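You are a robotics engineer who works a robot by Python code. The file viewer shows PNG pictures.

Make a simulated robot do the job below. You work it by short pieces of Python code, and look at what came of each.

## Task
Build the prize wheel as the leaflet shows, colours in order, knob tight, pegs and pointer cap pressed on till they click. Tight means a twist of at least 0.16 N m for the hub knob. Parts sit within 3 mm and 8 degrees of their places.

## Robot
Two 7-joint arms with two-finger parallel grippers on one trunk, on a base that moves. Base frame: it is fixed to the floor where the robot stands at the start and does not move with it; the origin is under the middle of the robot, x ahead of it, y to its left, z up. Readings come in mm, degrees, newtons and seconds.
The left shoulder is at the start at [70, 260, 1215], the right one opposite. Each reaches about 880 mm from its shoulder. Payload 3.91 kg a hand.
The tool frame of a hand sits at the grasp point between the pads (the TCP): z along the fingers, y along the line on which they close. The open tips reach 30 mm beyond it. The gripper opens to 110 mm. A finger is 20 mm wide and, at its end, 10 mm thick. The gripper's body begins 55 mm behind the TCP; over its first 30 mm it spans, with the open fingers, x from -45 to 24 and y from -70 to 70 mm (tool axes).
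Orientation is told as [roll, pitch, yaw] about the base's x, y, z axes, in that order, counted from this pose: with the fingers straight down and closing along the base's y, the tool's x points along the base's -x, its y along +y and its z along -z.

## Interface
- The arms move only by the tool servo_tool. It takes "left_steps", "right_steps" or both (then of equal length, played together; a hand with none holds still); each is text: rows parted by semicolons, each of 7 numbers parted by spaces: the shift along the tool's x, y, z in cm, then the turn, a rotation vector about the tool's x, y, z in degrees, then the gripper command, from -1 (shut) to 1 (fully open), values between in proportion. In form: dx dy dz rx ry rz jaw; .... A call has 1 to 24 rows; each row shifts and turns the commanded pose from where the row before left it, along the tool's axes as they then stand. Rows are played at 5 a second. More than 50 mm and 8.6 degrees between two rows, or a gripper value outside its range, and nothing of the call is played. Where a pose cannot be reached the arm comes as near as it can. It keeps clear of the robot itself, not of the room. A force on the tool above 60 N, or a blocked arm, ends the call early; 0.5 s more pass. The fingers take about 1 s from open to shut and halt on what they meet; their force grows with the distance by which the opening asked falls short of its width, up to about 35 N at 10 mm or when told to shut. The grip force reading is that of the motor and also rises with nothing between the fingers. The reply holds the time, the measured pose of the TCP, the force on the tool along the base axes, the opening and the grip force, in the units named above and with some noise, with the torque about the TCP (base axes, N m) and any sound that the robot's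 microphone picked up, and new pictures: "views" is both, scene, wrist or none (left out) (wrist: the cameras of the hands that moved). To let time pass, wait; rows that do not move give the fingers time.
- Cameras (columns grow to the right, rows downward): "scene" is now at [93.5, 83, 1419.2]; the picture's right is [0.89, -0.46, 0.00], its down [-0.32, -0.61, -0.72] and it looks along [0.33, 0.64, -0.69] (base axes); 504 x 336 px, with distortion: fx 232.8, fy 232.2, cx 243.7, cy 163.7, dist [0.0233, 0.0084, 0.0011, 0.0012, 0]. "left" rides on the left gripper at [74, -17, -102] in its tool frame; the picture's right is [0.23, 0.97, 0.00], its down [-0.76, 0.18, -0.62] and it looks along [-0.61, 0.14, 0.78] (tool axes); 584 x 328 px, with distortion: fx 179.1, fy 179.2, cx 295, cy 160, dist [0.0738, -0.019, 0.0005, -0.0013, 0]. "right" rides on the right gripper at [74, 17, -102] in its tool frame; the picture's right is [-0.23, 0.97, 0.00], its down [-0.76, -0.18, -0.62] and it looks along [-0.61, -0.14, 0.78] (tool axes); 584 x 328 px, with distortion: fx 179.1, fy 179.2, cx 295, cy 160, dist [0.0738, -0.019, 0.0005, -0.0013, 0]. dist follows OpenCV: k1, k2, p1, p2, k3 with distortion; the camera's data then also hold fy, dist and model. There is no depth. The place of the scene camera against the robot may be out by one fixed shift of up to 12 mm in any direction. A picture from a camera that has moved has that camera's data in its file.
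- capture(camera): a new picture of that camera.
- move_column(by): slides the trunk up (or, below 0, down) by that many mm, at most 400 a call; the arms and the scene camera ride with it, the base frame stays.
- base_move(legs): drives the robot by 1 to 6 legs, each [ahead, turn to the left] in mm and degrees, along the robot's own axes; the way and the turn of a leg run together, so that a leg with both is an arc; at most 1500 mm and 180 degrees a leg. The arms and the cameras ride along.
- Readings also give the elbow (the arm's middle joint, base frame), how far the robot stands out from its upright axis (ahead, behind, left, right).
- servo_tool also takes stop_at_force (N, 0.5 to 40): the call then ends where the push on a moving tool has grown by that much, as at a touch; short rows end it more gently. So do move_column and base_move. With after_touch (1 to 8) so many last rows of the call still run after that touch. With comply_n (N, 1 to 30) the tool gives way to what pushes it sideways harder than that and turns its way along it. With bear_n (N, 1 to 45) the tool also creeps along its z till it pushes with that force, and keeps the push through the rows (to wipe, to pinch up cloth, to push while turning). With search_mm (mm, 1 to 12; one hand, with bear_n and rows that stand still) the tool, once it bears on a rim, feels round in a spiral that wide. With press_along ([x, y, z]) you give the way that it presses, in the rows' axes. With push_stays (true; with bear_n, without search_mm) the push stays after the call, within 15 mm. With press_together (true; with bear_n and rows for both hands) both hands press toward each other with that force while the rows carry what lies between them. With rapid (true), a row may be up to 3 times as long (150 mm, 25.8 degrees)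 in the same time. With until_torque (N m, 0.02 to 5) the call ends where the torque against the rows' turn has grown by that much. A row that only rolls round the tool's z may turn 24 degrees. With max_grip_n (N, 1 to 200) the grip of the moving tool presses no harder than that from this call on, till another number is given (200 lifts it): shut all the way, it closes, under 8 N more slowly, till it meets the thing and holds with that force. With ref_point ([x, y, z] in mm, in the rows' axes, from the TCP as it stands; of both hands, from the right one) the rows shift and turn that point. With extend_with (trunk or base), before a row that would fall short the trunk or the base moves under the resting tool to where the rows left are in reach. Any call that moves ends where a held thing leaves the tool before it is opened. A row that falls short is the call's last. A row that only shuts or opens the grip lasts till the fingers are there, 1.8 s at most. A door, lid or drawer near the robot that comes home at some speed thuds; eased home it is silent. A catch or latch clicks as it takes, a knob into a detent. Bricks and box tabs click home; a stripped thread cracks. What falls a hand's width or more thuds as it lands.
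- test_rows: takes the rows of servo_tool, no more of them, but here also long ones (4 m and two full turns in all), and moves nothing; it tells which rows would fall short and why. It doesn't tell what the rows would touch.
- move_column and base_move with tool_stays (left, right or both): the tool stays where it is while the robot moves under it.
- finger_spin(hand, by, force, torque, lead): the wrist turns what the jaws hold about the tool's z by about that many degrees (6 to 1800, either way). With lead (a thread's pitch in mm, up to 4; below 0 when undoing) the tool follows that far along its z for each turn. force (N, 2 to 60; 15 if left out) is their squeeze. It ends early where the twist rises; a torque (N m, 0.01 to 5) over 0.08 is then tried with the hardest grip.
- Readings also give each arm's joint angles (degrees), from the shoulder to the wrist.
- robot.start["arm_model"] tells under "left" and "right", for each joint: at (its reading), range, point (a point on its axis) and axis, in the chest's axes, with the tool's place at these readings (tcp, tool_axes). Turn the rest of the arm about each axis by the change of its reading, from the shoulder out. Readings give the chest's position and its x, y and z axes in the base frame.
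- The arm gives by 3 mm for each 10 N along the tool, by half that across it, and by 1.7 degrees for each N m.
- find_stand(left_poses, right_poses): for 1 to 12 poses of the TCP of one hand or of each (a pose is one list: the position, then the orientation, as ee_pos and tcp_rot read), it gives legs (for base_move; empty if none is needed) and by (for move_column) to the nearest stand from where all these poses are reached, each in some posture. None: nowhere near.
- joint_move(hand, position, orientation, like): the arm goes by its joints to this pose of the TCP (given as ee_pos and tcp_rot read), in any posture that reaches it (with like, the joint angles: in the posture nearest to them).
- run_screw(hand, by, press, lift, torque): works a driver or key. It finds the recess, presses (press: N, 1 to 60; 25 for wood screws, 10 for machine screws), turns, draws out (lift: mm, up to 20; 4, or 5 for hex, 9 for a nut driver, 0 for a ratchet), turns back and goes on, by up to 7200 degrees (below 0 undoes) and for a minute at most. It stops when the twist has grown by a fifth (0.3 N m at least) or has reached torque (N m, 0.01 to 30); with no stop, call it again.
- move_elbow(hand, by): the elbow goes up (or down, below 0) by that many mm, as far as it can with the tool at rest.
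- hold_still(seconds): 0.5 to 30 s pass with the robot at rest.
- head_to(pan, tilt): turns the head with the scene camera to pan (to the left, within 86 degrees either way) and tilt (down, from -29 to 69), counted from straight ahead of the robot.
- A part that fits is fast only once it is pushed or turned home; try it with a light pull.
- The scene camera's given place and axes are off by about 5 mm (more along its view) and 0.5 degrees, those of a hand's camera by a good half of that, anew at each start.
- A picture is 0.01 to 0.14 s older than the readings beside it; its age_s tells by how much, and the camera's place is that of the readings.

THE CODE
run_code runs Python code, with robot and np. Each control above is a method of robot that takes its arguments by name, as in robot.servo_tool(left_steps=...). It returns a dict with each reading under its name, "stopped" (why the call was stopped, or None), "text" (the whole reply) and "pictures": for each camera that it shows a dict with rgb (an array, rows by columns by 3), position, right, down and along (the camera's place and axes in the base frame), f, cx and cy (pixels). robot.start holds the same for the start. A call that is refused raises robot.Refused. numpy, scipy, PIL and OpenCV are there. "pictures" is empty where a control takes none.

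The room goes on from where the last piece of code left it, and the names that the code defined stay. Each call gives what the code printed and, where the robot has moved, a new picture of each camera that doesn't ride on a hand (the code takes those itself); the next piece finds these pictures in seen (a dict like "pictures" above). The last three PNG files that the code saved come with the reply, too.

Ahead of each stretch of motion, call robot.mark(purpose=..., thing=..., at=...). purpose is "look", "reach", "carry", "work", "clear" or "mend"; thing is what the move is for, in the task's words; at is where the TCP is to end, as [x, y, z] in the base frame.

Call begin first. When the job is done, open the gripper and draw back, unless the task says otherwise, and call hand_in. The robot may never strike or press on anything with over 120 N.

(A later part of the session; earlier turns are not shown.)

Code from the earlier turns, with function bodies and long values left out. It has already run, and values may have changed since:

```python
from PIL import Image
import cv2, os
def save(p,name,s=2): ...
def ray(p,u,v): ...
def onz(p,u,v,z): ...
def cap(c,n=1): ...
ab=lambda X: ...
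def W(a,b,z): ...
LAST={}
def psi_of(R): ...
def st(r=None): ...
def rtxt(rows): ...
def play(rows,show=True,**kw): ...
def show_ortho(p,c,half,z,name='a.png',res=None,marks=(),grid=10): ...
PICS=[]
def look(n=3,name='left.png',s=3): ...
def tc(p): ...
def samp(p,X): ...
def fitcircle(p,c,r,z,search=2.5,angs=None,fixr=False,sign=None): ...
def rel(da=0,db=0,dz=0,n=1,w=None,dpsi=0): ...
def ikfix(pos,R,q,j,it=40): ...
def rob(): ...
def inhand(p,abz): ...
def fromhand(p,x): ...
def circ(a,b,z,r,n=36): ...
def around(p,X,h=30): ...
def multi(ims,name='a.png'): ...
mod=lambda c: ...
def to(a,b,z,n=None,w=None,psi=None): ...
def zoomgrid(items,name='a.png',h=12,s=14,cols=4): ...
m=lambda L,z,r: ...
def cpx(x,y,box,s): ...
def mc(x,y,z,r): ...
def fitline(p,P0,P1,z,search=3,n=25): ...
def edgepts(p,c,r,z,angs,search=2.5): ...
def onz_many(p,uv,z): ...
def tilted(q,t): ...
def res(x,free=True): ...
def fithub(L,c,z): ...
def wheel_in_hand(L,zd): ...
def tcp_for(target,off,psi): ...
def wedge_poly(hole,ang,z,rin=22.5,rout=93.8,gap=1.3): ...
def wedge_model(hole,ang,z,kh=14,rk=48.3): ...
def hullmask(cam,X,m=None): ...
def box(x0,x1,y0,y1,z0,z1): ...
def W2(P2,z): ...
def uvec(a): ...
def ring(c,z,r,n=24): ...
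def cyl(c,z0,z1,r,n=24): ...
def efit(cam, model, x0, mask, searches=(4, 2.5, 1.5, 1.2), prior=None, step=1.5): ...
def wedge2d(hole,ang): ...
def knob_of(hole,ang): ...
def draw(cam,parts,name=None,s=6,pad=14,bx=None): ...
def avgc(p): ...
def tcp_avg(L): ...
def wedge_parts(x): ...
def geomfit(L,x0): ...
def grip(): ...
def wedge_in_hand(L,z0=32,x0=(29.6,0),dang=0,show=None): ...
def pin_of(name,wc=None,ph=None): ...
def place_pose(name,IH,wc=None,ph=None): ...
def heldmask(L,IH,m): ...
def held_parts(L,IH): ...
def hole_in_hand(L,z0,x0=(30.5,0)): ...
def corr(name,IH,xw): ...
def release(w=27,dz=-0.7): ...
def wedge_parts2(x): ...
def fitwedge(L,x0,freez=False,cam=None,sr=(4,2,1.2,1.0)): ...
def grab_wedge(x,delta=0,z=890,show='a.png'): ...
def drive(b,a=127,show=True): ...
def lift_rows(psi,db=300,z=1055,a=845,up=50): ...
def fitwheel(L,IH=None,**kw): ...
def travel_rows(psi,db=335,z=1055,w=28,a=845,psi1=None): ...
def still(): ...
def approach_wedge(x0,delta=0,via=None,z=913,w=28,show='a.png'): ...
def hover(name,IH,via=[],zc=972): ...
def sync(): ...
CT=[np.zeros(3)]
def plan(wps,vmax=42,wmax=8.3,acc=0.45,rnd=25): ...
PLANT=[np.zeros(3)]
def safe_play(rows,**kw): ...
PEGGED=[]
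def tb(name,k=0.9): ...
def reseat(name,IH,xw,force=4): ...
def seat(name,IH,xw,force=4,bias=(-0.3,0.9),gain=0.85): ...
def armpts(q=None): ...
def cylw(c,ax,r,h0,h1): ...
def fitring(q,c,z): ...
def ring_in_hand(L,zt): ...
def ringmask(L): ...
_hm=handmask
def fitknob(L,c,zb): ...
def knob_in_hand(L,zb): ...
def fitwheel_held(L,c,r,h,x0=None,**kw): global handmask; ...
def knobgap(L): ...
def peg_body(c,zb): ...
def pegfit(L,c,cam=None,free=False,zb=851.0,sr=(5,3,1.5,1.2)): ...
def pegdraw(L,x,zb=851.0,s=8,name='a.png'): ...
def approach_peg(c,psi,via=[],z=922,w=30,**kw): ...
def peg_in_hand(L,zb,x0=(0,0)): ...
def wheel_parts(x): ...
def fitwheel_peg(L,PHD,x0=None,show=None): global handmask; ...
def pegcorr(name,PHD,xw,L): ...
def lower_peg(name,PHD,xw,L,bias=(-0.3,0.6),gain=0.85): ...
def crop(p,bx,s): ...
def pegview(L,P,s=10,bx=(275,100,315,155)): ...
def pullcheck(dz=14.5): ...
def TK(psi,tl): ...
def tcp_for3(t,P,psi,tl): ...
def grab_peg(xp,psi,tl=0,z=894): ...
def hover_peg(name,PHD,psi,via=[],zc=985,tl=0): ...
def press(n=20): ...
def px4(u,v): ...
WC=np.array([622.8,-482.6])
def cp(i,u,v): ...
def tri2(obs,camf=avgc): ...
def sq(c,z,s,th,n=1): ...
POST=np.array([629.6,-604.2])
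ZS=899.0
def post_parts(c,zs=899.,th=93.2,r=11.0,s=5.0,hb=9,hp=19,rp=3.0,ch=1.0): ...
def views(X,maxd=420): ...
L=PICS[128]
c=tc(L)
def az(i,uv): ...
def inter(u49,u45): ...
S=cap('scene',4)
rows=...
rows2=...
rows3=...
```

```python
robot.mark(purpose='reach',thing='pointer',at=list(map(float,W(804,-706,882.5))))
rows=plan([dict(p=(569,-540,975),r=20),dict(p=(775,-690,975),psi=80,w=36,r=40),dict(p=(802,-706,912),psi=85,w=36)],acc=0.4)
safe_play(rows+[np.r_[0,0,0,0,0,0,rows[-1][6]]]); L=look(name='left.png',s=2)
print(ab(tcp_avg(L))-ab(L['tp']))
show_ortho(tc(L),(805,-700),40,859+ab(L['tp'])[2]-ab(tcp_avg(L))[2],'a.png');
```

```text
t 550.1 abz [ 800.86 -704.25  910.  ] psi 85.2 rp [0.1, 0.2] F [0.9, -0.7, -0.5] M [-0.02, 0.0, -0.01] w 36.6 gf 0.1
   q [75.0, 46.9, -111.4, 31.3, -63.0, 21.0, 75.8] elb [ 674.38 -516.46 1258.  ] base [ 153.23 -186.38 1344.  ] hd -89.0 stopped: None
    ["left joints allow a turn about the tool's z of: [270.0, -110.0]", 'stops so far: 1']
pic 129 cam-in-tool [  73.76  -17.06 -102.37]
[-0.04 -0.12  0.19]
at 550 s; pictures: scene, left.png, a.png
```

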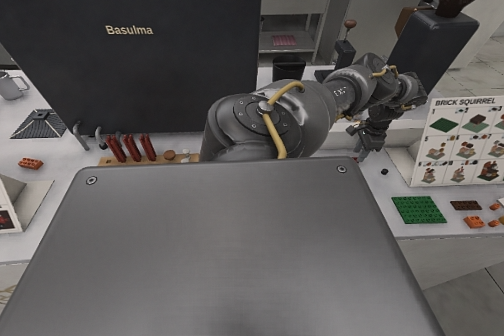

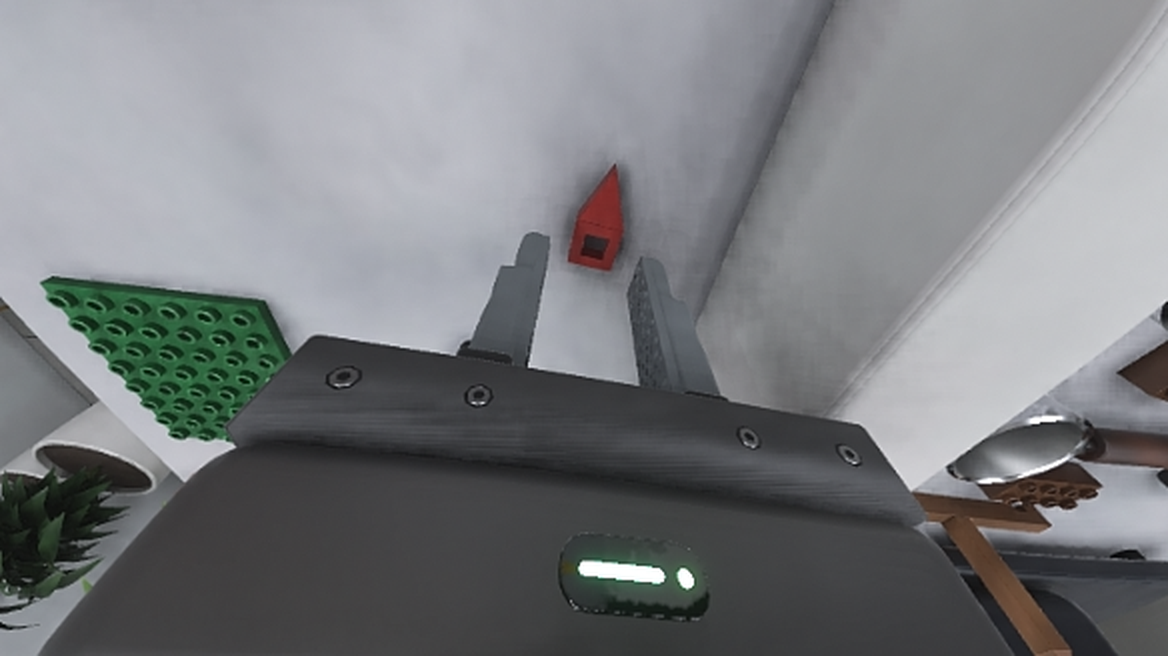

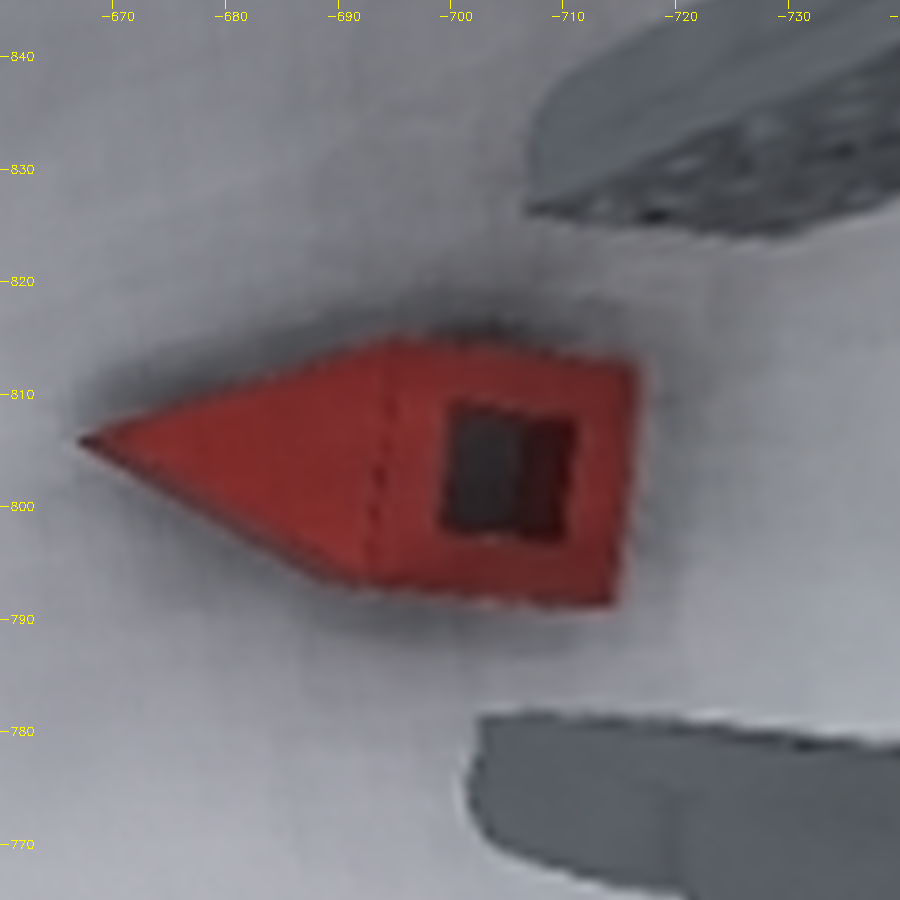

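```python
PT=dict(hw=11.0,tip=35.5,t=8.0,hh=5.6)
def ptr_parts(x,zb,hw=None,tip=None,t=None,hh=None):
    hw=hw or PT['hw']; tip=tip or PT['tip']; t=t or PT['t']; hh=hh or PT['hh']
    u=uvec(x[2]); v=uvec(x[2]+90); c=np.array(x[:2])
    o=np.array([c+tip*u,c+hw*u+hw*v,c-hw*u+hw*v,c-hw*u-hw*v,c+hw*u-hw*v])
    return [('hull',np.vstack([W2(o,zb),W2(o,zb+t)])),('loop',sq(c,zb+t,hh,x[2]))]
cam=tc(L); zb=851+ab(L['tp'])[2]-ab(tcp_avg(L))[2]
xf=efit(cam,lambda x:ptr_parts(x,zb,x[3],x[4],None,x[5]),[803,-705,84.5,11,35,5.6],_hm(L,1),searches=(2.5,1.5,1.2)); print(xf)
PT.update(hw=xf[0][3],tip=xf[0][4],hh=xf[0][5]); xp=xf[0][:3]
draw(cam,ptr_parts(xp,zb),'a.png',12,8)
print('wall bottom',ab(onz(cam,352,155,851)),ab(onz(cam,400,30,851)),'top',ab(onz(cam,500,115,947)),ab(onz(cam,425,198,947)))
```

```text
(array([ 802.96, -704.97,   84.43,   11.06,   36.93,    5.66]), 0.10547008626423278, 120)
wall bottom [ 871.92 -739.43  851.  ] [ 866.71 -626.16  851.  ] top [ 873.28 -647.07  947.  ] [ 874.32 -697.19  947.  ]
at 550 s; pictures: a.png
```

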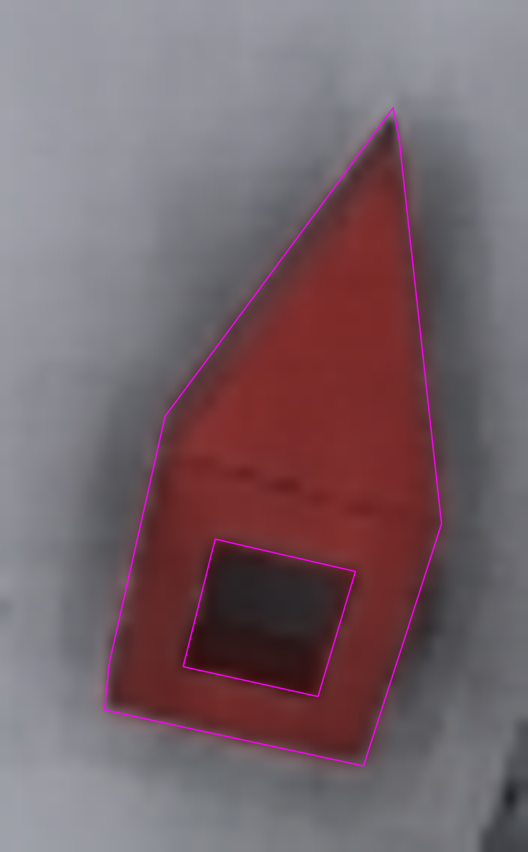

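```python
rows=plan([dict(p=(xp[0],xp[1],883.0),psi=float(xp[2]))],acc=0.35)
r=play(rows+still(),stop_at_force=6); L=look(name=None); print(ab(tcp_avg(L)))
zb=851+ab(L['tp'])[2]-ab(tcp_avg(L))[2]
xf=efit(tc(L),lambda x:ptr_parts(x,zb),xp,_hm(L,1),searches=(4,2.5,1.5,1.2)); print(xf, inhand(L,(xf[0][0],xf[0][1],zb)))
draw(tc(L),ptr_parts(xf[0],zb),'a.png',8,25);
```

```text
t 551.6 abz [ 804.07 -704.86  883.6 ] psi 84.6 rp [-0.1, 0.1] F [0.3, 0.2, -0.2] M [0.02, 0.02, 0.0] w 36.6 gf 0.0
   q [70.8, 41.2, -118.9, 20.5, -57.8, 31.3, 76.1] elb [ 647.43 -528.31 1229.6 ] base [ 153.32 -186.33 1344.  ] hd -89.0 stopped: None
    ["left joints allow a turn about the tool's z of: [270.0, -100.0]", 'stops so far: 1']
pic 130 cam-in-tool [  73.89  -17.31 -103.44]
[ 803.91 -704.9   884.32]
(array([ 802.35, -705.8 ,   84.31]), 0.10501861082514799, 133) [-1.17 -1.57 33.32]
at 552 s; pictures: scene, a.png
```

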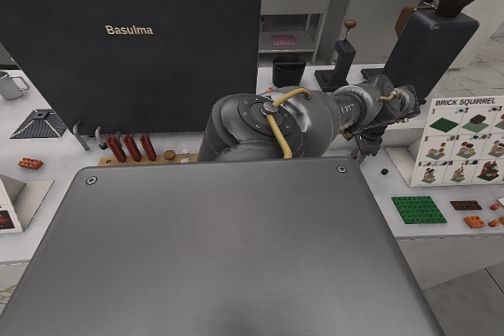

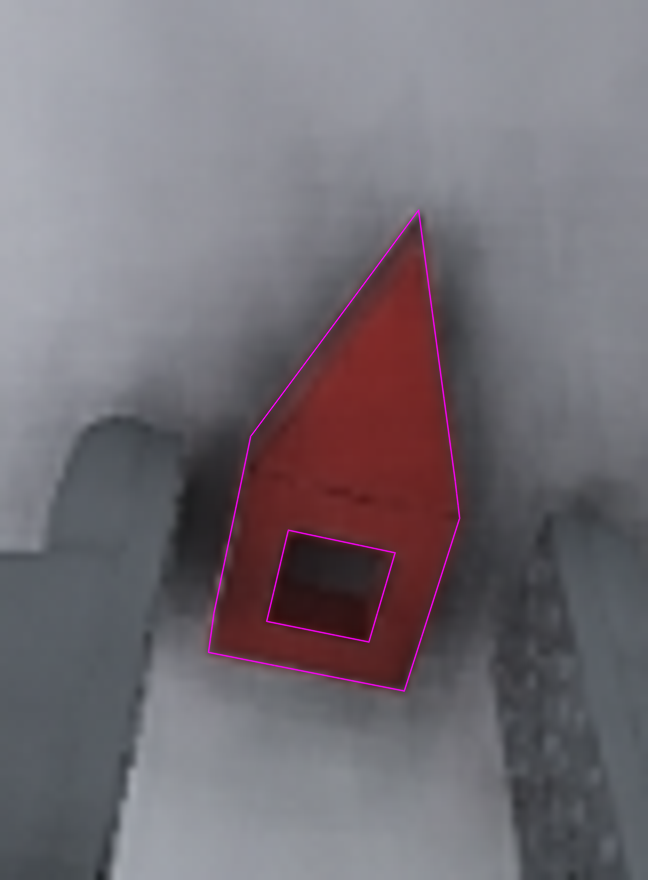

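```python
r=play(rel(-1.0,-0.3,-1.6,1,w=28)+grip()); L=look(name=None); print(ab(tcp_avg(L)))
zb=851+ab(L['tp'])[2]-ab(tcp_avg(L))[2]
xf=efit(tc(L),lambda x:ptr_parts(x,zb),xf[0],_hm(L,1),searches=(4,2.5,1.5,1.2)); PTH=inhand(L,(xf[0][0],xf[0][1],zb)); PTA=xf[0][2]-psi_of(L['tR']); print(xf,PTH,PTA)
draw(tc(L),ptr_parts(xf[0],zb),'a.png',8,25);
```

```text
t 552.6 abz [ 802.65 -704.16  882.  ] psi 84.1 rp [-0.2, 0.2] F [0.1, 0.6, 0.1] M [-0.02, -0.01, 0.0] w 21.3 gf 35.1
   q [70.7, 41.0, -119.1, 20.5, -57.6, 31.4, 75.9] elb [ 645.63 -530.01 1225.6 ] base [ 153.34 -185.97 1344.  ] hd -89.0 stopped: None
    ["left joints allow a turn about the tool's z of: [270.0, -100.0]", 'stops so far: 1']
pic 131 cam-in-tool [  71.4   -16.84 -103.59]
[ 802.59 -705.47  882.79]
(array([ 802.48, -704.44,   83.9 ]), 0.11264482463627729, 90) [-0.4  -0.03 31.79] -0.19863983589321776
at 553 s; pictures: scene, a.png
```

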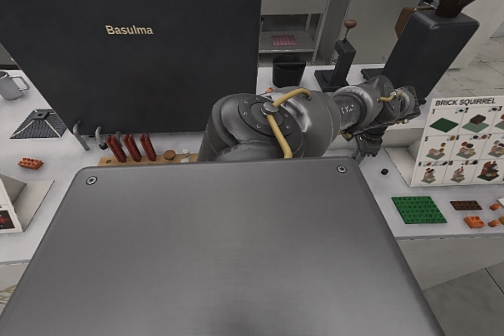

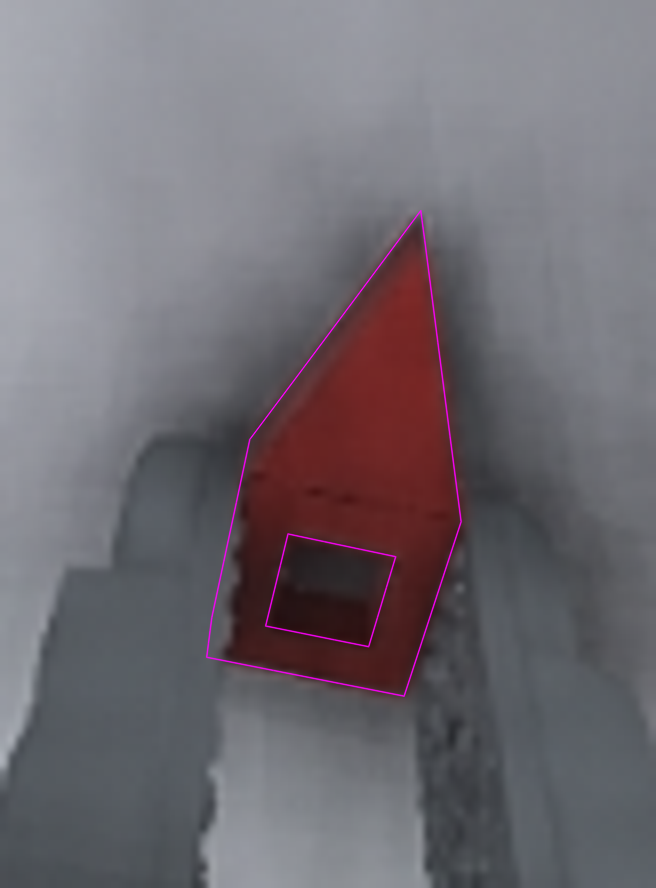

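```python
robot.mark(purpose='carry',thing='pointer',at=list(map(float,W(POST[0],POST[1],931))))
rows=plan([dict(p=(795,-703,945),r=30),dict(p=(POST[0]+23,POST[1]-15,961),psi=93.2)],acc=0.4)
safe_play(rows+still()); L=look(name='left.png',s=2); print(ab(tcp_avg(L))-ab(L['tp']))
def ptr_now(L):
    c=fromhand(L,PTH); return np.r_[c[:2],psi_of(L['tR'])+PTA],c[2]
def ptr_mask(L):
    x,z=ptr_now(L); return _hm(L,1)|cv2.dilate(hullmask(tc(L),ptr_parts(x,z)[0][1]),np.ones((3,3),'u1'))
x,z=ptr_now(L); xf=efit(tc(L),lambda x:ptr_parts(x,z),x,_hm(L,1),searches=(2.5,1.5,1.2)); print('pointer',xf,inhand(L,(xf[0][0],xf[0][1],z)))
zs=ZS+ab(L['tp'])[2]-ab(tcp_avg(L))[2]
pf=efit(tc(L),lambda x:post_parts(x,zs)[:1],POST,ptr_mask(L),searches=(4,2.5,1.5,1.2)); print('post',pf)
draw(tc(L),post_parts(pf[0],zs)+ptr_parts(xf[0],z),'a.png',10,10);
```

```text
t 554.7 abz [ 653.26 -618.92  962.  ] psi 93.4 rp [0.0, -0.3] F [-0.3, 0.0, 0.0] M [-0.01, 0.02, 0.01] w 21.3 gf 35.7
   q [73.2, 66.8, -91.3, 97.4, -74.0, -8.8, 122.0] elb [ 750.48 -417.45 1297.5 ] base [ 152.91 -187.25 1347.8 ] hd -89.0 stopped: None
    ["left joints allow a turn about the tool's z of: [300.0, -50.0]", 'stops so far: 1']
pic 132 cam-in-tool [  73.29  -16.54 -102.19]
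[ 0.25 -0.34  0.09]
pointer (array([ 653.18, -619.29,   93.07]), 0.10444893331732555, 89) [-0.2  -0.1  31.79]
post (array([ 630.4 , -602.97]), 0.1935123041830411, 48)
at 555 s; pictures: scene, left.png, a.png
```

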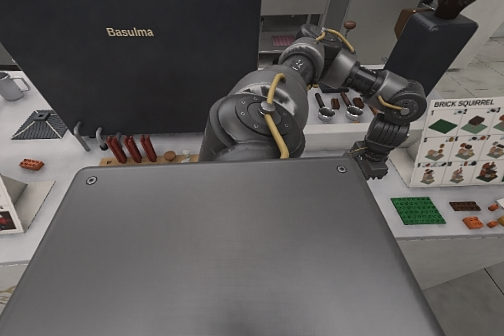

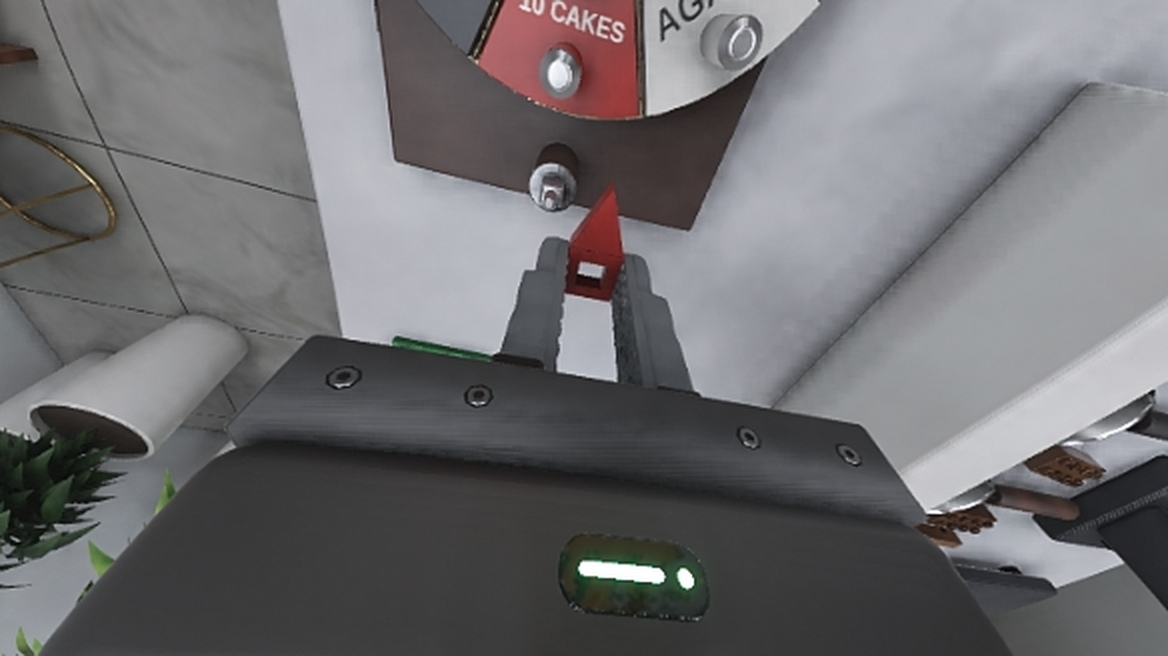

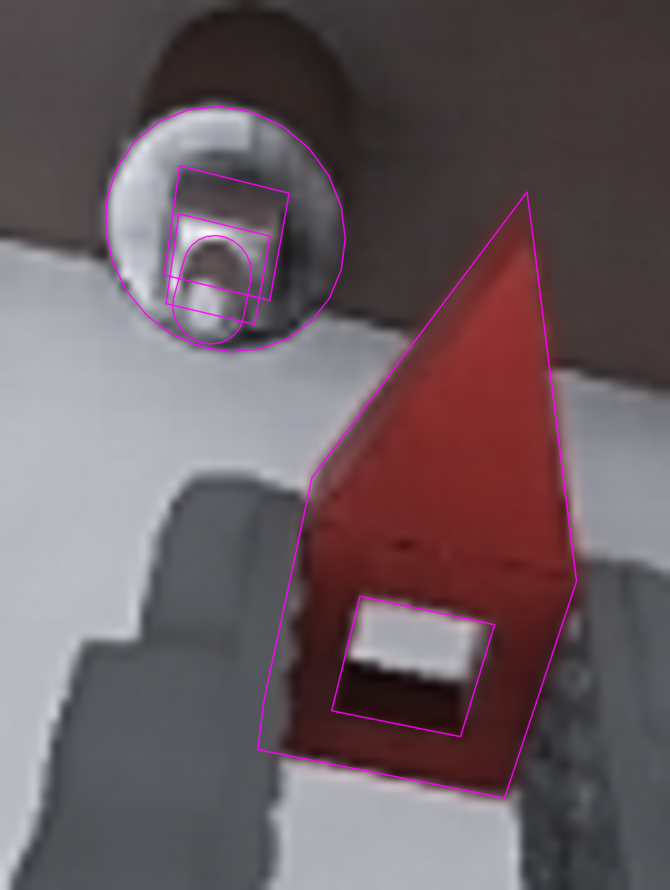

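```python
cam=tc(L); dzL=ab(L['tp'])[2]-ab(tcp_avg(L))[2]
def plate_parts(x,z,hw=85.,back=30.):
    u=uvec(x[2]); v=uvec(x[2]+90); c=np.array(x[:2])
    return [('line',W2(np.array([c+35*u+hw*v,c-back*u+hw*v,c-back*u-hw*v,c+35*u-hw*v]),z))]
c1,c2=ab(onz(cam,197.3,80,859+dzL)),ab(onz(cam,344.8,114.8,859+dzL)); print(c1,c2,np.linalg.norm(c1-c2),np.degrees(np.arctan2(*(c2-c1)[1::-1])))
POSTL=pf[0].copy()
g=efit(cam,lambda x:plate_parts([POSTL[0]+x[3],POSTL[1],x[2]],859+dzL,x[0],x[1]),[85,27,93,0],ptr_mask(L)|hullmask(cam,cyl(POSTL,859,920,13)),searches=(4,2.5,1.5,1.2)); print(g); PLATE=g[0]
pegtop=ab(onz(cam,280.3,36.3,919+dzL)); print('red peg',pegtop,np.linalg.norm(pegtop[:2]-POSTL),np.degrees(np.arctan2(*(pegtop[:2]-POSTL)[::-1])))
PTH=np.array([-0.3,-0.05,31.8]); PTA=-0.25
psi=float(PLATE[2]-PTA); T=tcp_for3((POSTL[0],POSTL[1],921.5),PTH,psi,0); print(T,psi)
```

```text
[ 546.62 -628.01  858.91] [ 716.79 -617.99  858.91] 170.46898555163625 3.3680176874327925
(array([85.41, 25.27, 93.  , -0.12]), 0.10099773262383303, 125)
red peg [ 625.21 -558.29  918.91] 44.98405987039001 96.61936128348876
[ 630.43 -602.67  953.3 ] 93.24759159183695
at 555 s; pictures: none, as the robot has not moved
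```

```python
rows=plan([dict(p=(T[0]+3,T[1]-2,957),psi=psi,r=8),dict(p=tuple(T))],acc=0.35)
play(rows+still()); 
def ptr_check(show='a.png'):
    L=look(name=None); cam=tc(L); dz=ab(L['tp'])[2]-ab(tcp_avg(L))[2]
    x,z=ptr_now(L); xf=efit(cam,lambda x:ptr_parts(x,z),x,_hm(L,1),searches=(2,1.5,1.2)); print('pointer in hand',inhand(L,(xf[0][0],xf[0][1],z)),'ang',xf[0][2]-psi_of(L['tR']))
    m=ptr_mask(L)|hullmask(cam,cyl(POSTL,859,920,13))|hullmask(cam,cyl(WC,878,893,99,48))
    g=efit(cam,lambda x:plate_parts(x,859+x[3],PLATE[0],PLATE[1]),[POSTL[0],POSTL[1],PLATE[2],dz],m,searches=(4,2.5,1.5,1.2),prior=[0,0,0,1.0]); print('plate',g,'dz',dz)
    d=g[0][:2]-x[:2]; h=z-ZS-g[0][3]; print('corr',d,'dpsi',g[0][2]-x[2],'over shoulder',h)
    draw(cam,post_parts(g[0][:2],ZS+g[0][3])+ptr_parts(x,z),show,10,bx=(255,70,335,160)); return L,d,h
L,d,h=ptr_check()
```

```text
t 555.7 abz [ 630.06 -604.22  952.5 ] psi 93.4 rp [0.0, -0.3] F [0.5, -0.1, 0.0] M [0.0, 0.01, 0.0] w 21.3 gf 34.9
   q [71.1, 66.6, -91.3, 102.6, -73.1, -11.4, 126.9] elb [ 751.49 -414.35 1289.2 ] base [ 152.88 -187.39 1347.9 ] hd -89.0 stopped: None
    ["left joints allow a turn about the tool's z of: [300.0, -40.0]", 'stops so far: 1']
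pic 133 cam-in-tool [  73.7   -17.96 -103.99]
pointer in hand [-0.24 -0.06 31.8 ] ang -0.17580162550933665
Traceback (most recent call last):
  File "code48", line 44, in efit
    s=least_squares(fn,x,loss='cauchy',f_scale=0.4); x=s.x
  File "code48", line 42, in fn
    r_=((pts(x_,TT)-e)*nn).sum(1)*wt
         ~~~^^^^^^^
  File "code48", line 33, in pts
    X=np.vstack([p_[1] for p_ in model(x)]); return proj(cam,X[I0]*(1-t[:,None])+X[I1]*t[:,None])
                                                    ~~~~^^^^^^^^^^^^^^^^^^^^^^^^^^^^^^^^^^^^^^^^^
  File "code2", line 16, in proj
    return uv.reshape(-1,2)
           ^^^^^^^^^^
AttributeError: 'NoneType' object has no attribute 'reshape'
at 556 s; pictures: scene
```

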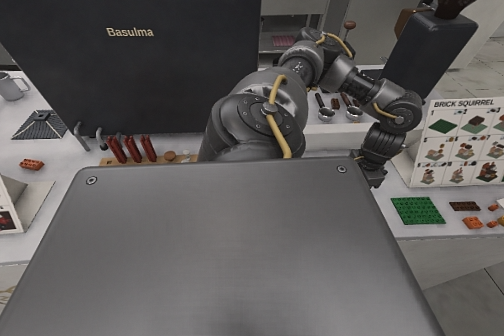

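```python
def ptr_check(show='a.png'):
    L=look(name=None); cam=tc(L); dz=ab(L['tp'])[2]-ab(tcp_avg(L))[2]
    x,z=ptr_now(L); xf=efit(cam,lambda x:ptr_parts(x,z),x,_hm(L,1),searches=(2,1.5,1.2)); print('pointer in hand',inhand(L,(xf[0][0],xf[0][1],z)),'ang',xf[0][2]-psi_of(L['tR']))
    m=ptr_mask(L)|hullmask(cam,cyl(POSTL,859,920,13))
    g=efit(cam,lambda x:plate_parts(x,859+x[3],PLATE[0],PLATE[1]),[POSTL[0],POSTL[1],PLATE[2],dz],m,searches=(4,2.5,1.5,1.2),prior=[0,0,0,1.0]); print('plate',g,'dz',dz)
    d=g[0][:2]-x[:2]; h=z-ZS-g[0][3]; print('corr',d,'dpsi',g[0][2]-x[2],'over shoulder',h)
    draw(cam,post_parts(g[0][:2],ZS+g[0][3])+ptr_parts(x,z),show,10,bx=(255,60,335,160)); return L,d,h
L,d,h=ptr_check(); save(L,'left.png',2)
```

```text
pic 134 cam-in-tool [  73.7   -17.96 -103.99]
pointer in hand [-0.23 -0.05 31.8 ] ang -0.14496777186948862
plate (array([ 630.39, -598.66,   93.27,    0.73]), 0.09856132915674204, 140) dz -0.9944297571436209
corr [0.35 6.03] dpsi 0.11529762238049557 over shoulder 20.971963659811657
at 556 s; pictures: a.png, left.png
```

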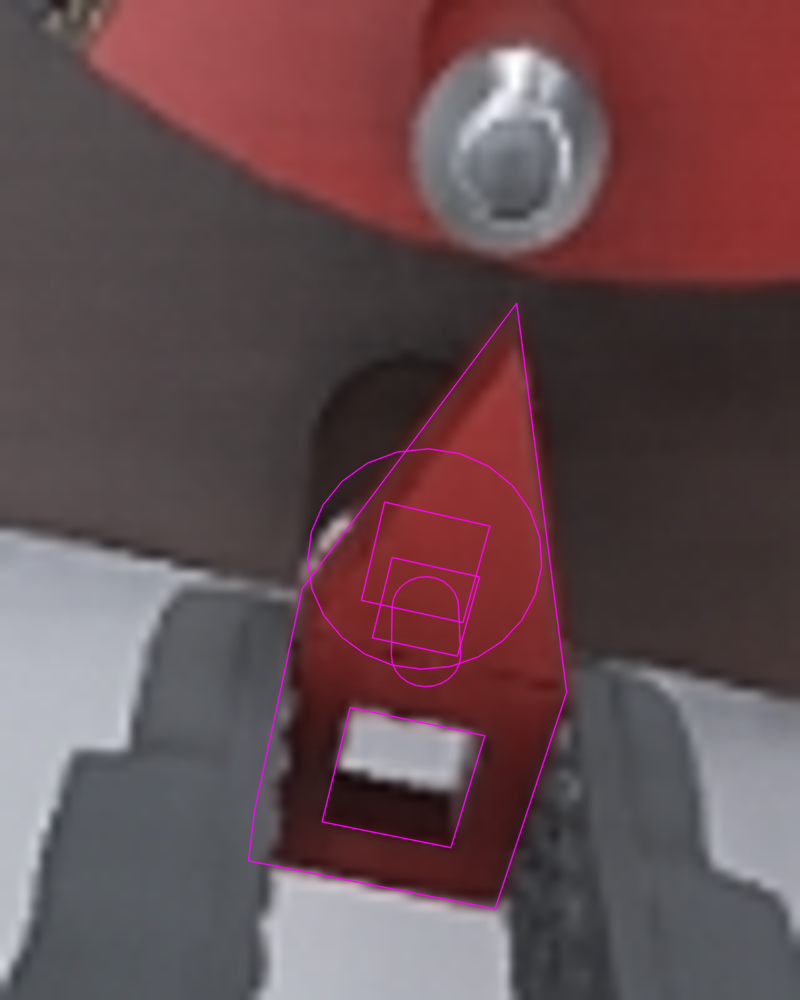

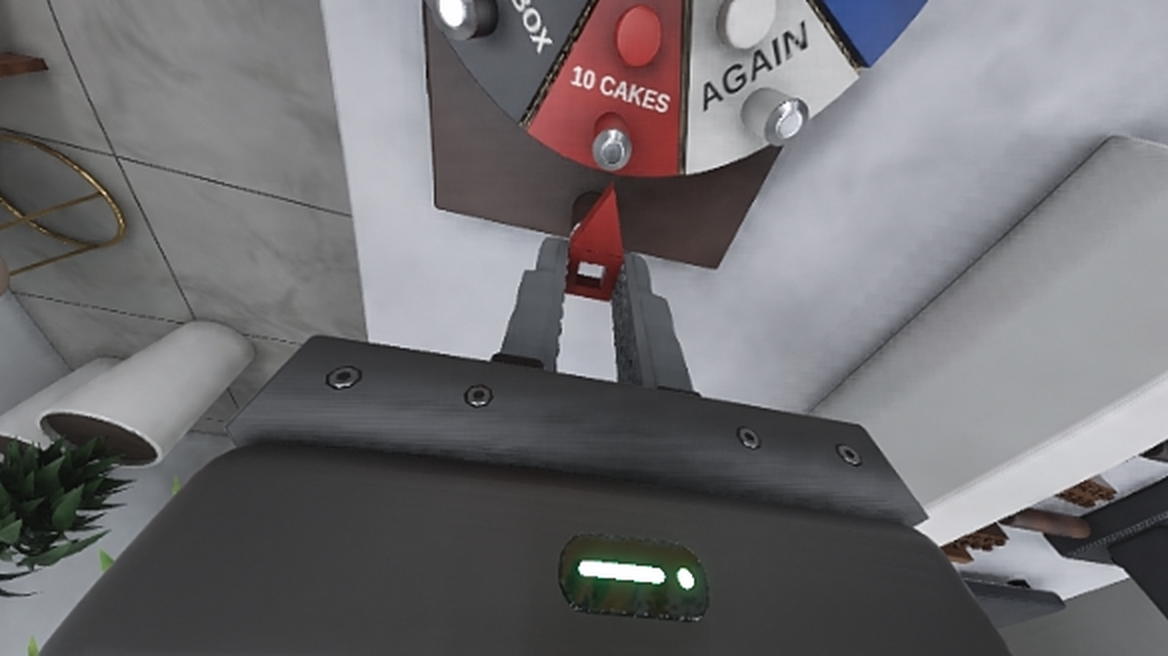

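```python
L0=PICS[132]; cam0=tc(L0)
g=efit(cam0,lambda x:plate_parts([POSTL[0]+x[3],POSTL[1],x[2]],859+dzL,x[0],x[1]),[85,20,93.2,0],ptr_mask(L0)|hullmask(cam0,cyl(POSTL,859,920,13)),searches=(2.5,1.5,1.2)); print(g); PLATE=g[0]
draw(cam0,plate_parts([POSTL[0]+PLATE[3],POSTL[1],PLATE[2]],859+dzL,PLATE[0],PLATE[1]),'b.png',4,bx=(170,0,400,140))
L,d,h=ptr_check()
print('red peg now',ab(onz(tc(L),305.5,75.8,919-1)),'before',pegtop)
```

```text
(array([85.41, 20.74, 93.23, -0.09]), 0.09874280247402113, 149)
pic 135 cam-in-tool [  73.7   -17.96 -103.99]
pointer in hand [-0.25 -0.06 31.8 ] ang -0.18554554811242951
plate (array([ 630.66, -603.19,   93.25,    0.71]), 0.09598747635194836, 133) dz -0.9944297571436209
corr [0.63 1.49] dpsi 0.09988640244748126 over shoulder 20.994460420503696
red peg now [ 624.83 -559.58  918.  ] before [ 625.21 -558.29  918.91]
at 556 s; pictures: b.png, a.png
```

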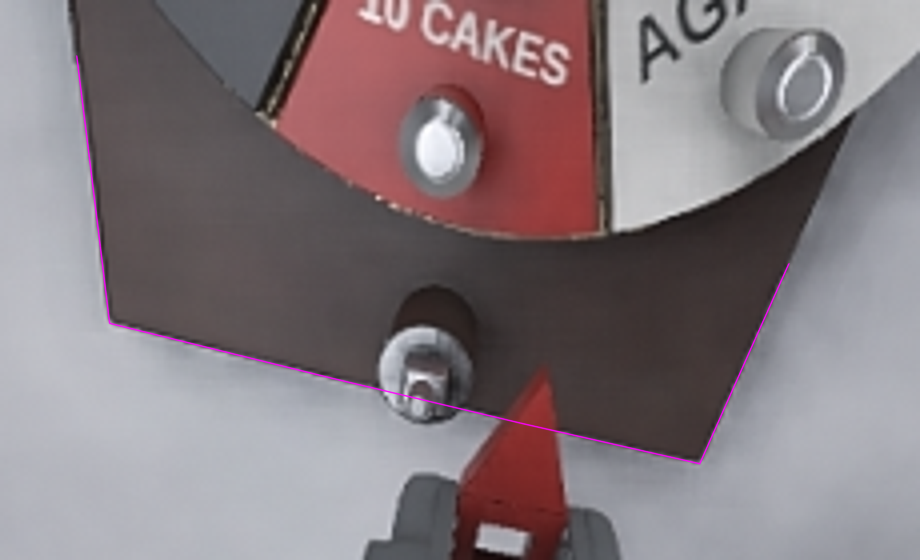

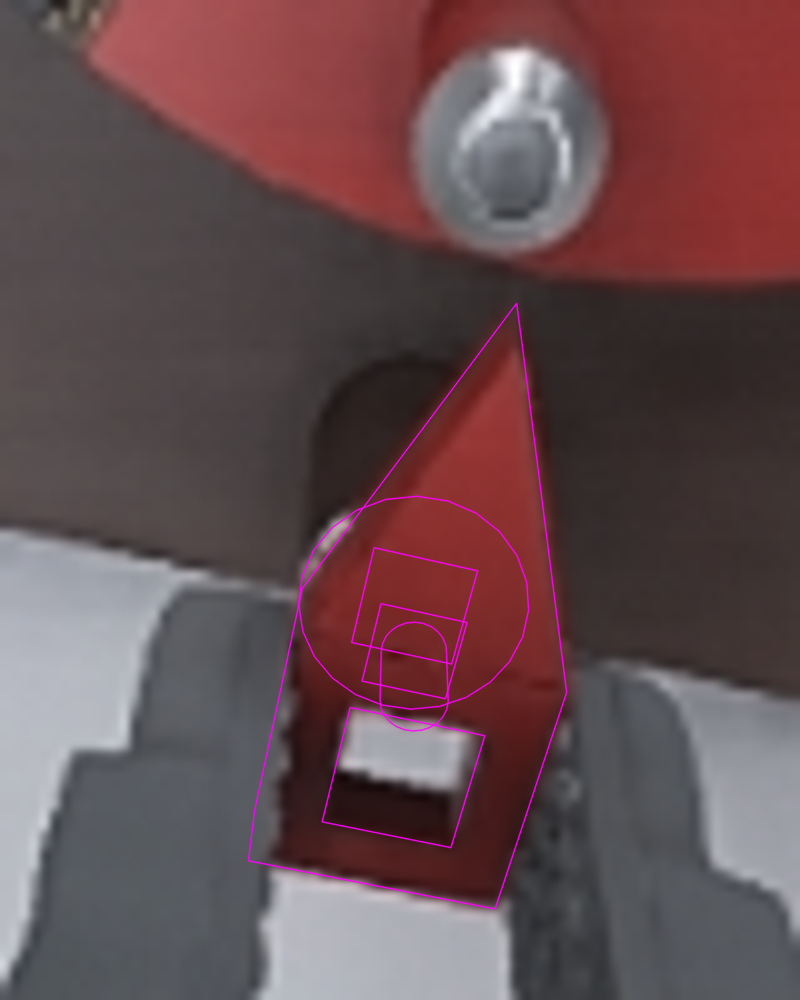

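```python
r=play(rel(0.4,1.1,-1,1)+rel(0,0,-22.5,6),stop_at_force=4)
L,d,h=ptr_check()
```

```text
t 557.9 abz [ 631.77 -603.6   931.3 ] psi 93.4 rp [0.0, -0.3] F [0.6, -0.6, 1.0] M [-0.02, -0.04, 0.03] w 21.3 gf 34.5
   q [68.4, 65.7, -91.8, 100.4, -70.1, -12.5, 125.1] elb [ 744.67 -417.74 1281.2 ] base [ 152.69 -187.26 1347.8 ] hd -89.0 stopped: stopped in row 7 (left hand): the force on the tool changed by as much as was asked; the commanded pose now lies on the row's line, as far along as the tool got
    ["left joints allow a turn about the tool's z of: [300.0, -50.0]", 'stops so far: 1', "stopped in row 7 (left hand): the force on the tool changed by as much as was asked; the commanded pose now lies on the row's line, as far along as the tool got"]
pic 136 cam-in-tool [  74.44  -19.88 -102.49]
pointer in hand [-0.17 -0.67 31.8 ] ang -1.6444557870802754
plate (array([ 632.13, -603.55,   93.23,    1.18]), 0.09733303058894603, 127) dz -0.2444297571438483
corr [0.38 0.52] dpsi 0.08020196151886694 over shoulder -0.6751079715076105
at 558 s; pictures: scene, a.png
```

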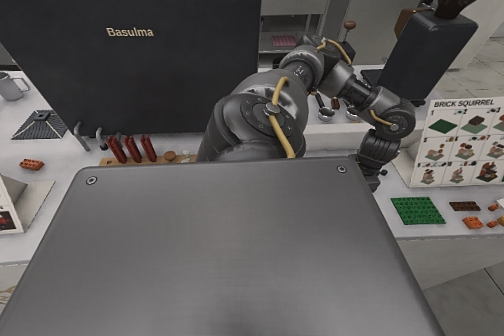

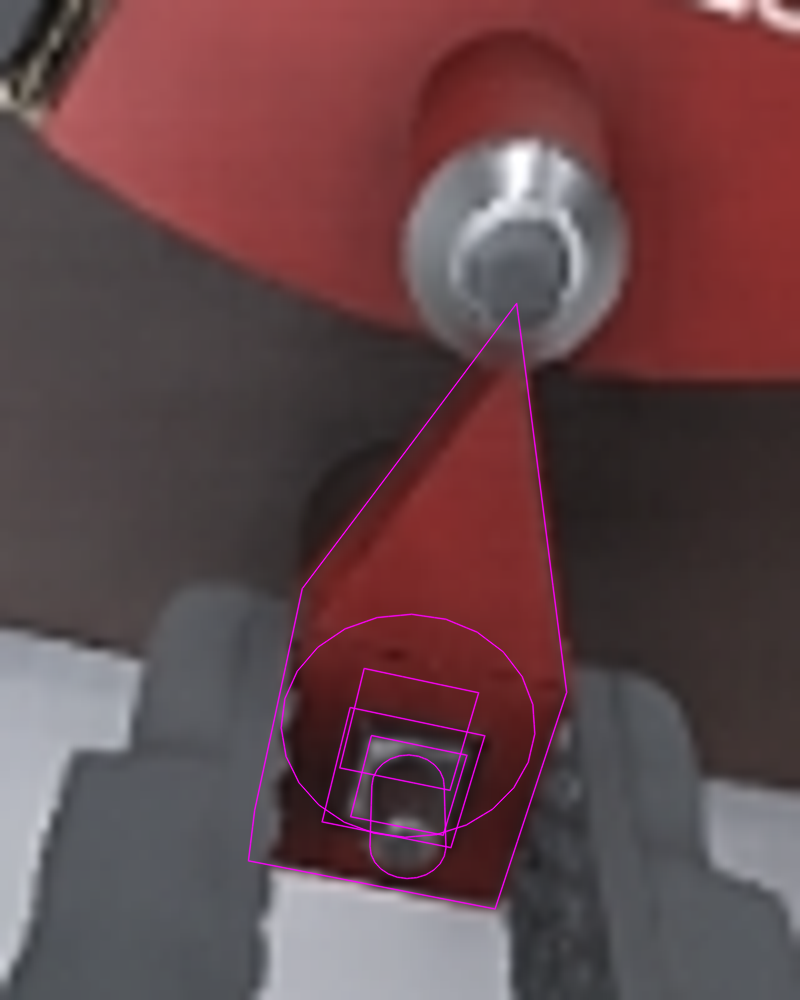

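```python
robot.mark(purpose='clear',thing='pointer',at=list(map(float,W(631.7,-603.6,965))))
release(w=34,dz=-0.3); st()
assert LAST['left_grip_width']>27, LAST['left_grip_width']
robot.mark(purpose='reach',thing='pointer cap',at=list(map(float,W(738,-780,886.5))))
rows=plan([dict(p=(632,-604,968),r=15),dict(p=(728,-755,950),r=35,**TK(90,10)),dict(p=(738,-773,915),w=36,**TK(90,10))],acc=0.4)
safe_play(rows+[np.r_[0,0,0,0,0,0,rows[-1][6]]]); L=look(name='left.png',s=2); print(ab(tcp_avg(L))-ab(L['tp']))
zb=851+ab(L['tp'])[2]-ab(tcp_avg(L))[2]
CP=dict(r=10.,h=19.,r2=6.,ch=4.)
def cap_body(c,zb,r=None,h=None): 
    r=r or CP['r']; h=h or CP['h']; return np.vstack([cyl(c,zb,zb+h-CP['ch'],r),ring(c,zb+h,CP['r2'])])
draw(tc(L),[('hull',cap_body((738,-783),zb))],'a.png',10,20);
```

```text
t 558.5 abz [ 629.21 -601.71  931.  ] psi 93.4 rp [0.0, -0.3] F [0.2, -0.2, -0.3] M [0.0, -0.02, 0.01] w 34.1 gf 0.0
   q [68.4, 65.9, -91.7, 100.7, -70.2, -12.5, 125.2] elb [ 747.   -416.77 1283.  ] base [ 152.85 -186.94 1347.8 ] hd -89.0 stopped: None
    ["left joints allow a turn about the tool's z of: [300.0, -50.0]", 'stops so far: 1']
t 561.2 abz [ 739.28 -773.62  912.3 ] psi 90.0 rp [-0.2, -9.6] F [-0.7, 0.0, -1.4] M [0.03, 0.0, 0.03] w 35.6 gf 0.1
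   q [71.1, 46.1, -92.7, 38.7, -59.9, 5.7, 83.6] elb [ 670.24 -518.68 1255.  ] base [ 152.65 -187.4  1347.8 ] hd -89.0 stopped: None
    ["left joints allow a turn about the tool's z of: [290.0, -350.0]", 'stops so far: 1']
pic 137 cam-in-tool [  73.92  -17.36 -102.91]
[-0.18  0.04  0.46]
at 561 s; pictures: scene, left.png, a.png
```

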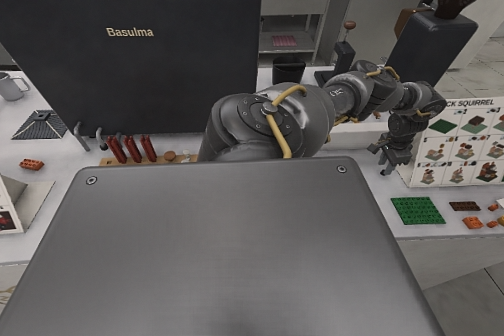

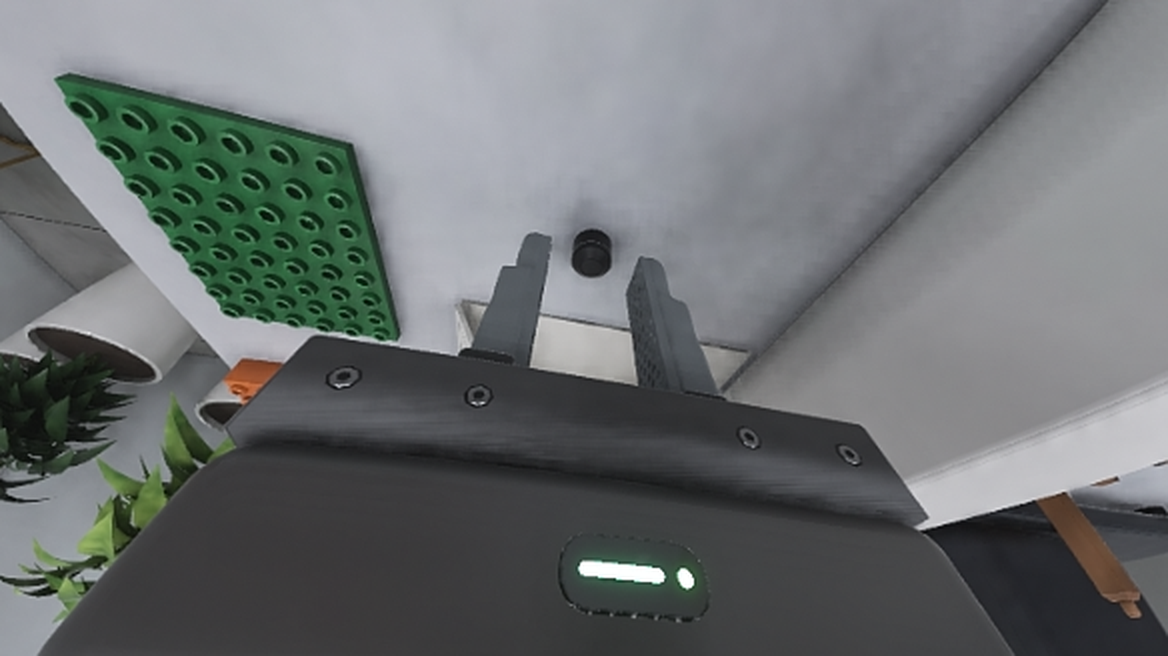

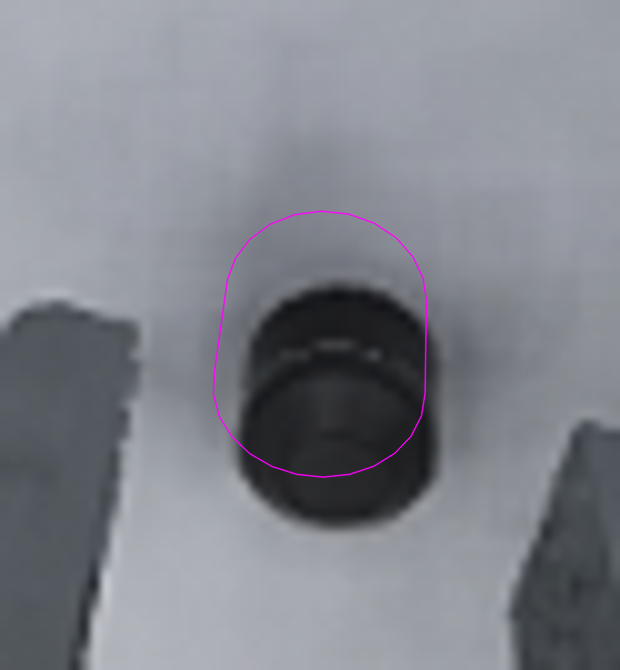

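```python
cam=tc(L); x0=ab(onz(cam,296,126.5,zb+9))[:2]; print(x0)
CP['ch']=2.5; CP['r2']=5.5
xf=efit(cam,lambda x:[('hull',cap_body(x,zb,x[2],x[3]))],[x0[0],x0[1],9.5,18],_hm(L,1),searches=(3,2,1.2)); print(xf)
CP['r']=xf[0][2]; CP['h']=xf[0][3]; xc=xf[0][:2]
im=draw(cam,[('hull',cap_body(xc,zb)),('loop',ring(xc,zb+CP['h']-CP['ch'],CP['r']))],None,14,8); im=np.array(im).astype(float); Image.fromarray((255*(im/255)**0.5).astype('u1')).save('a.png')
print('leaflet foot',ab(onz(cam,229,150,851)),ab(onz(cam,374,175,851)))
```

```text
[ 741.62 -788.71]
(array([ 741.42, -790.39,    9.82,   16.25]), 0.007839270363447164, 50)
leaflet foot [ 672.27 -850.35  851.  ] [ 862.35 -847.36  851.  ]
at 561 s; pictures: a.png
```

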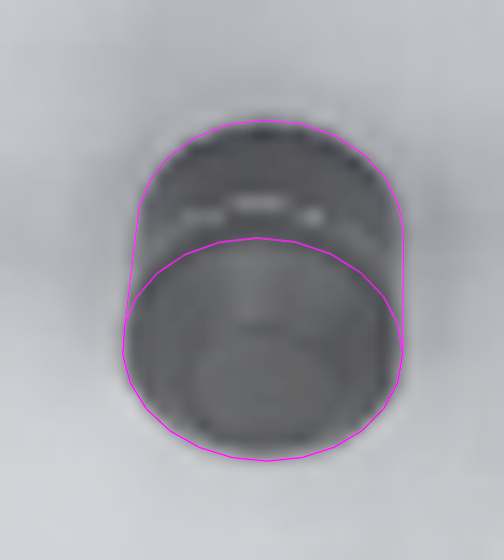

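```python
z=884.5; off=(z-860)*np.tan(np.radians(10))
r=play(plan([dict(p=(xc[0],xc[1]+off,z),**TK(90,10))],acc=0.35)+grip()); CT[0]=PLANT[0].copy()
L=look(name=None); zb=851+ab(L['tp'])[2]-ab(tcp_avg(L))[2]; print(ab(tcp_avg(L)))
xf=efit(tc(L),lambda x:[('hull',cap_body(x,zb))],xc,_hm(L,1),searches=(4,2.5,1.2)); CPH=inhand(L,(xf[0][0],xf[0][1],zb)); print(xf,CPH,inhand(L,(xc[0],xc[1],zb)))
draw(tc(L),[('hull',cap_body(xf[0],zb))],'a.png',10,14);
```

```text
t 562.9 abz [ 740.01 -787.55  886.7 ] psi 89.9 rp [0.0, -10.0] F [-0.3, 0.1, 0.8] M [0.0, 0.0, 0.01] w 18.4 gf 35.1
   q [70.0, 37.7, -102.3, 23.1, -54.7, 16.9, 82.5] elb [ 627.05 -544.5  1234.1 ] base [ 152.29 -187.37 1349.3 ] hd -89.0 stopped: None
    ["left joints allow a turn about the tool's z of: [290.0, -100.0]", 'stops so far: 1']
pic 138 cam-in-tool [  75.24  -16.62 -102.73]
[ 740.2  -786.88  886.95]
(array([ 739.61, -791.82]), 0.020035192825625703, 27) [ 2.04 -0.4  36.15] [ 3.45  1.41 35.9 ]
at 563 s; pictures: scene, a.png
```

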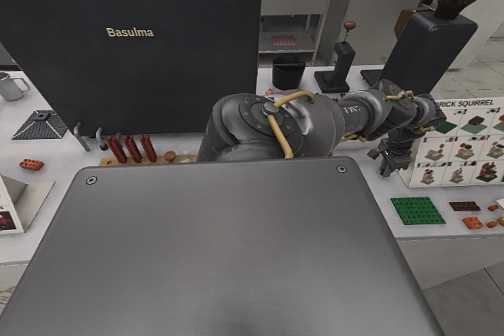

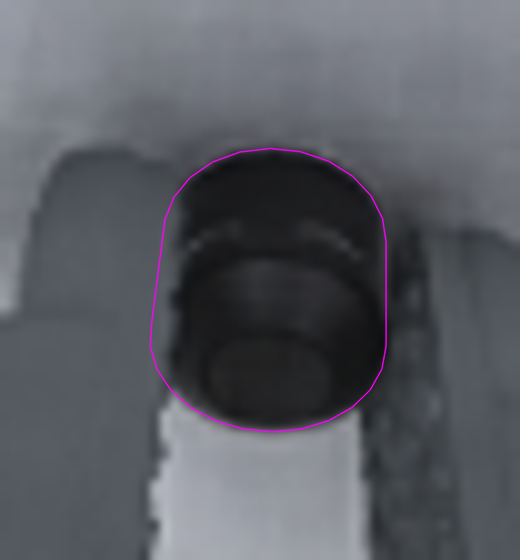

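```python
CPH=np.array([2.1,-0.1,36.1]); POSTL=np.array([630.7,-603.3])
T=tcp_for3((POSTL[0],POSTL[1],923.5),CPH,90,10)
robot.mark(purpose='carry',thing='pointer cap',at=list(map(float,W(T[0],T[1],T[2]-16))))
rows=plan([dict(p=(735,-775,945),r=30,**TK(90,10)),dict(p=(T[0]+4,T[1]-6,972),r=15,**TK(90,10)),dict(p=tuple(T),**TK(90,10))],acc=0.4)
safe_play(rows+still())
def cap_check(show='a.png'):
    L=look(name=None); cam=tc(L); dz=ab(L['tp'])[2]-ab(tcp_avg(L))[2]
    c=fromhand(L,CPH); xf=efit(cam,lambda x:[('hull',cap_body(x,c[2]))],c[:2],_hm(L,1),searches=(2,1.2)); print('cap in hand',inhand(L,(xf[0][0],xf[0][1],c[2])),xf[1:])
    m=_hm(L,1)|hullmask(cam,cyl(POSTL,859,920,15))|hullmask(cam,cyl(c,c[2],c[2]+16,11))
    g=efit(cam,lambda x:plate_parts(x,859+x[3],PLATE[0],PLATE[1]),[POSTL[0],POSTL[1],PLATE[2],dz],m,searches=(4,2.5,1.5,1.2),prior=[0,0,0,1.0]); print('plate',g,'dz',dz)
    d=g[0][:2]-c[:2]; h=c[2]-ZS-8-g[0][3]; print('corr',d,'over pointer',h)
    draw(cam,post_parts(g[0][:2],ZS+g[0][3])[3:]+ptr_parts([g[0][0],g[0][1],g[0][2]],ZS+g[0][3])[:1]+[('hull',cap_body(c,c[2]))],show,10,bx=(255,60,335,160)); return L,d,h
L,d,h=cap_check(); save(L,'left.png',2)
```

```text
t 565.2 abz [ 632.27 -597.35  960.2 ] psi 89.9 rp [0.0, -10.0] F [0.7, 0.6, 0.6] M [0.03, -0.02, -0.01] w 18.4 gf 35.1
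   q [66.1, 73.2, -87.7, 111.3, -64.4, -19.3, 122.5] elb [ 768.72 -377.1  1292.6 ] base [ 152.44 -187.63 1349.7 ] hd -89.0 stopped: None
    ["left joints allow a turn about the tool's z of: [290.0, -50.0]", 'stops so far: 1']
pic 139 cam-in-tool [  72.79  -18.46 -101.38]
cap in hand [ 2.12 -0.34 36.1 ] (0.08028004728872991, 27)
plate (array([ 631.2 , -602.79,   93.22,    1.35]), 0.09594309185389976, 148) dz 0.2002128299461674
corr [-0.96 -1.24] over pointer 15.929236990928375
at 565 s; pictures: scene, a.png, left.png
```

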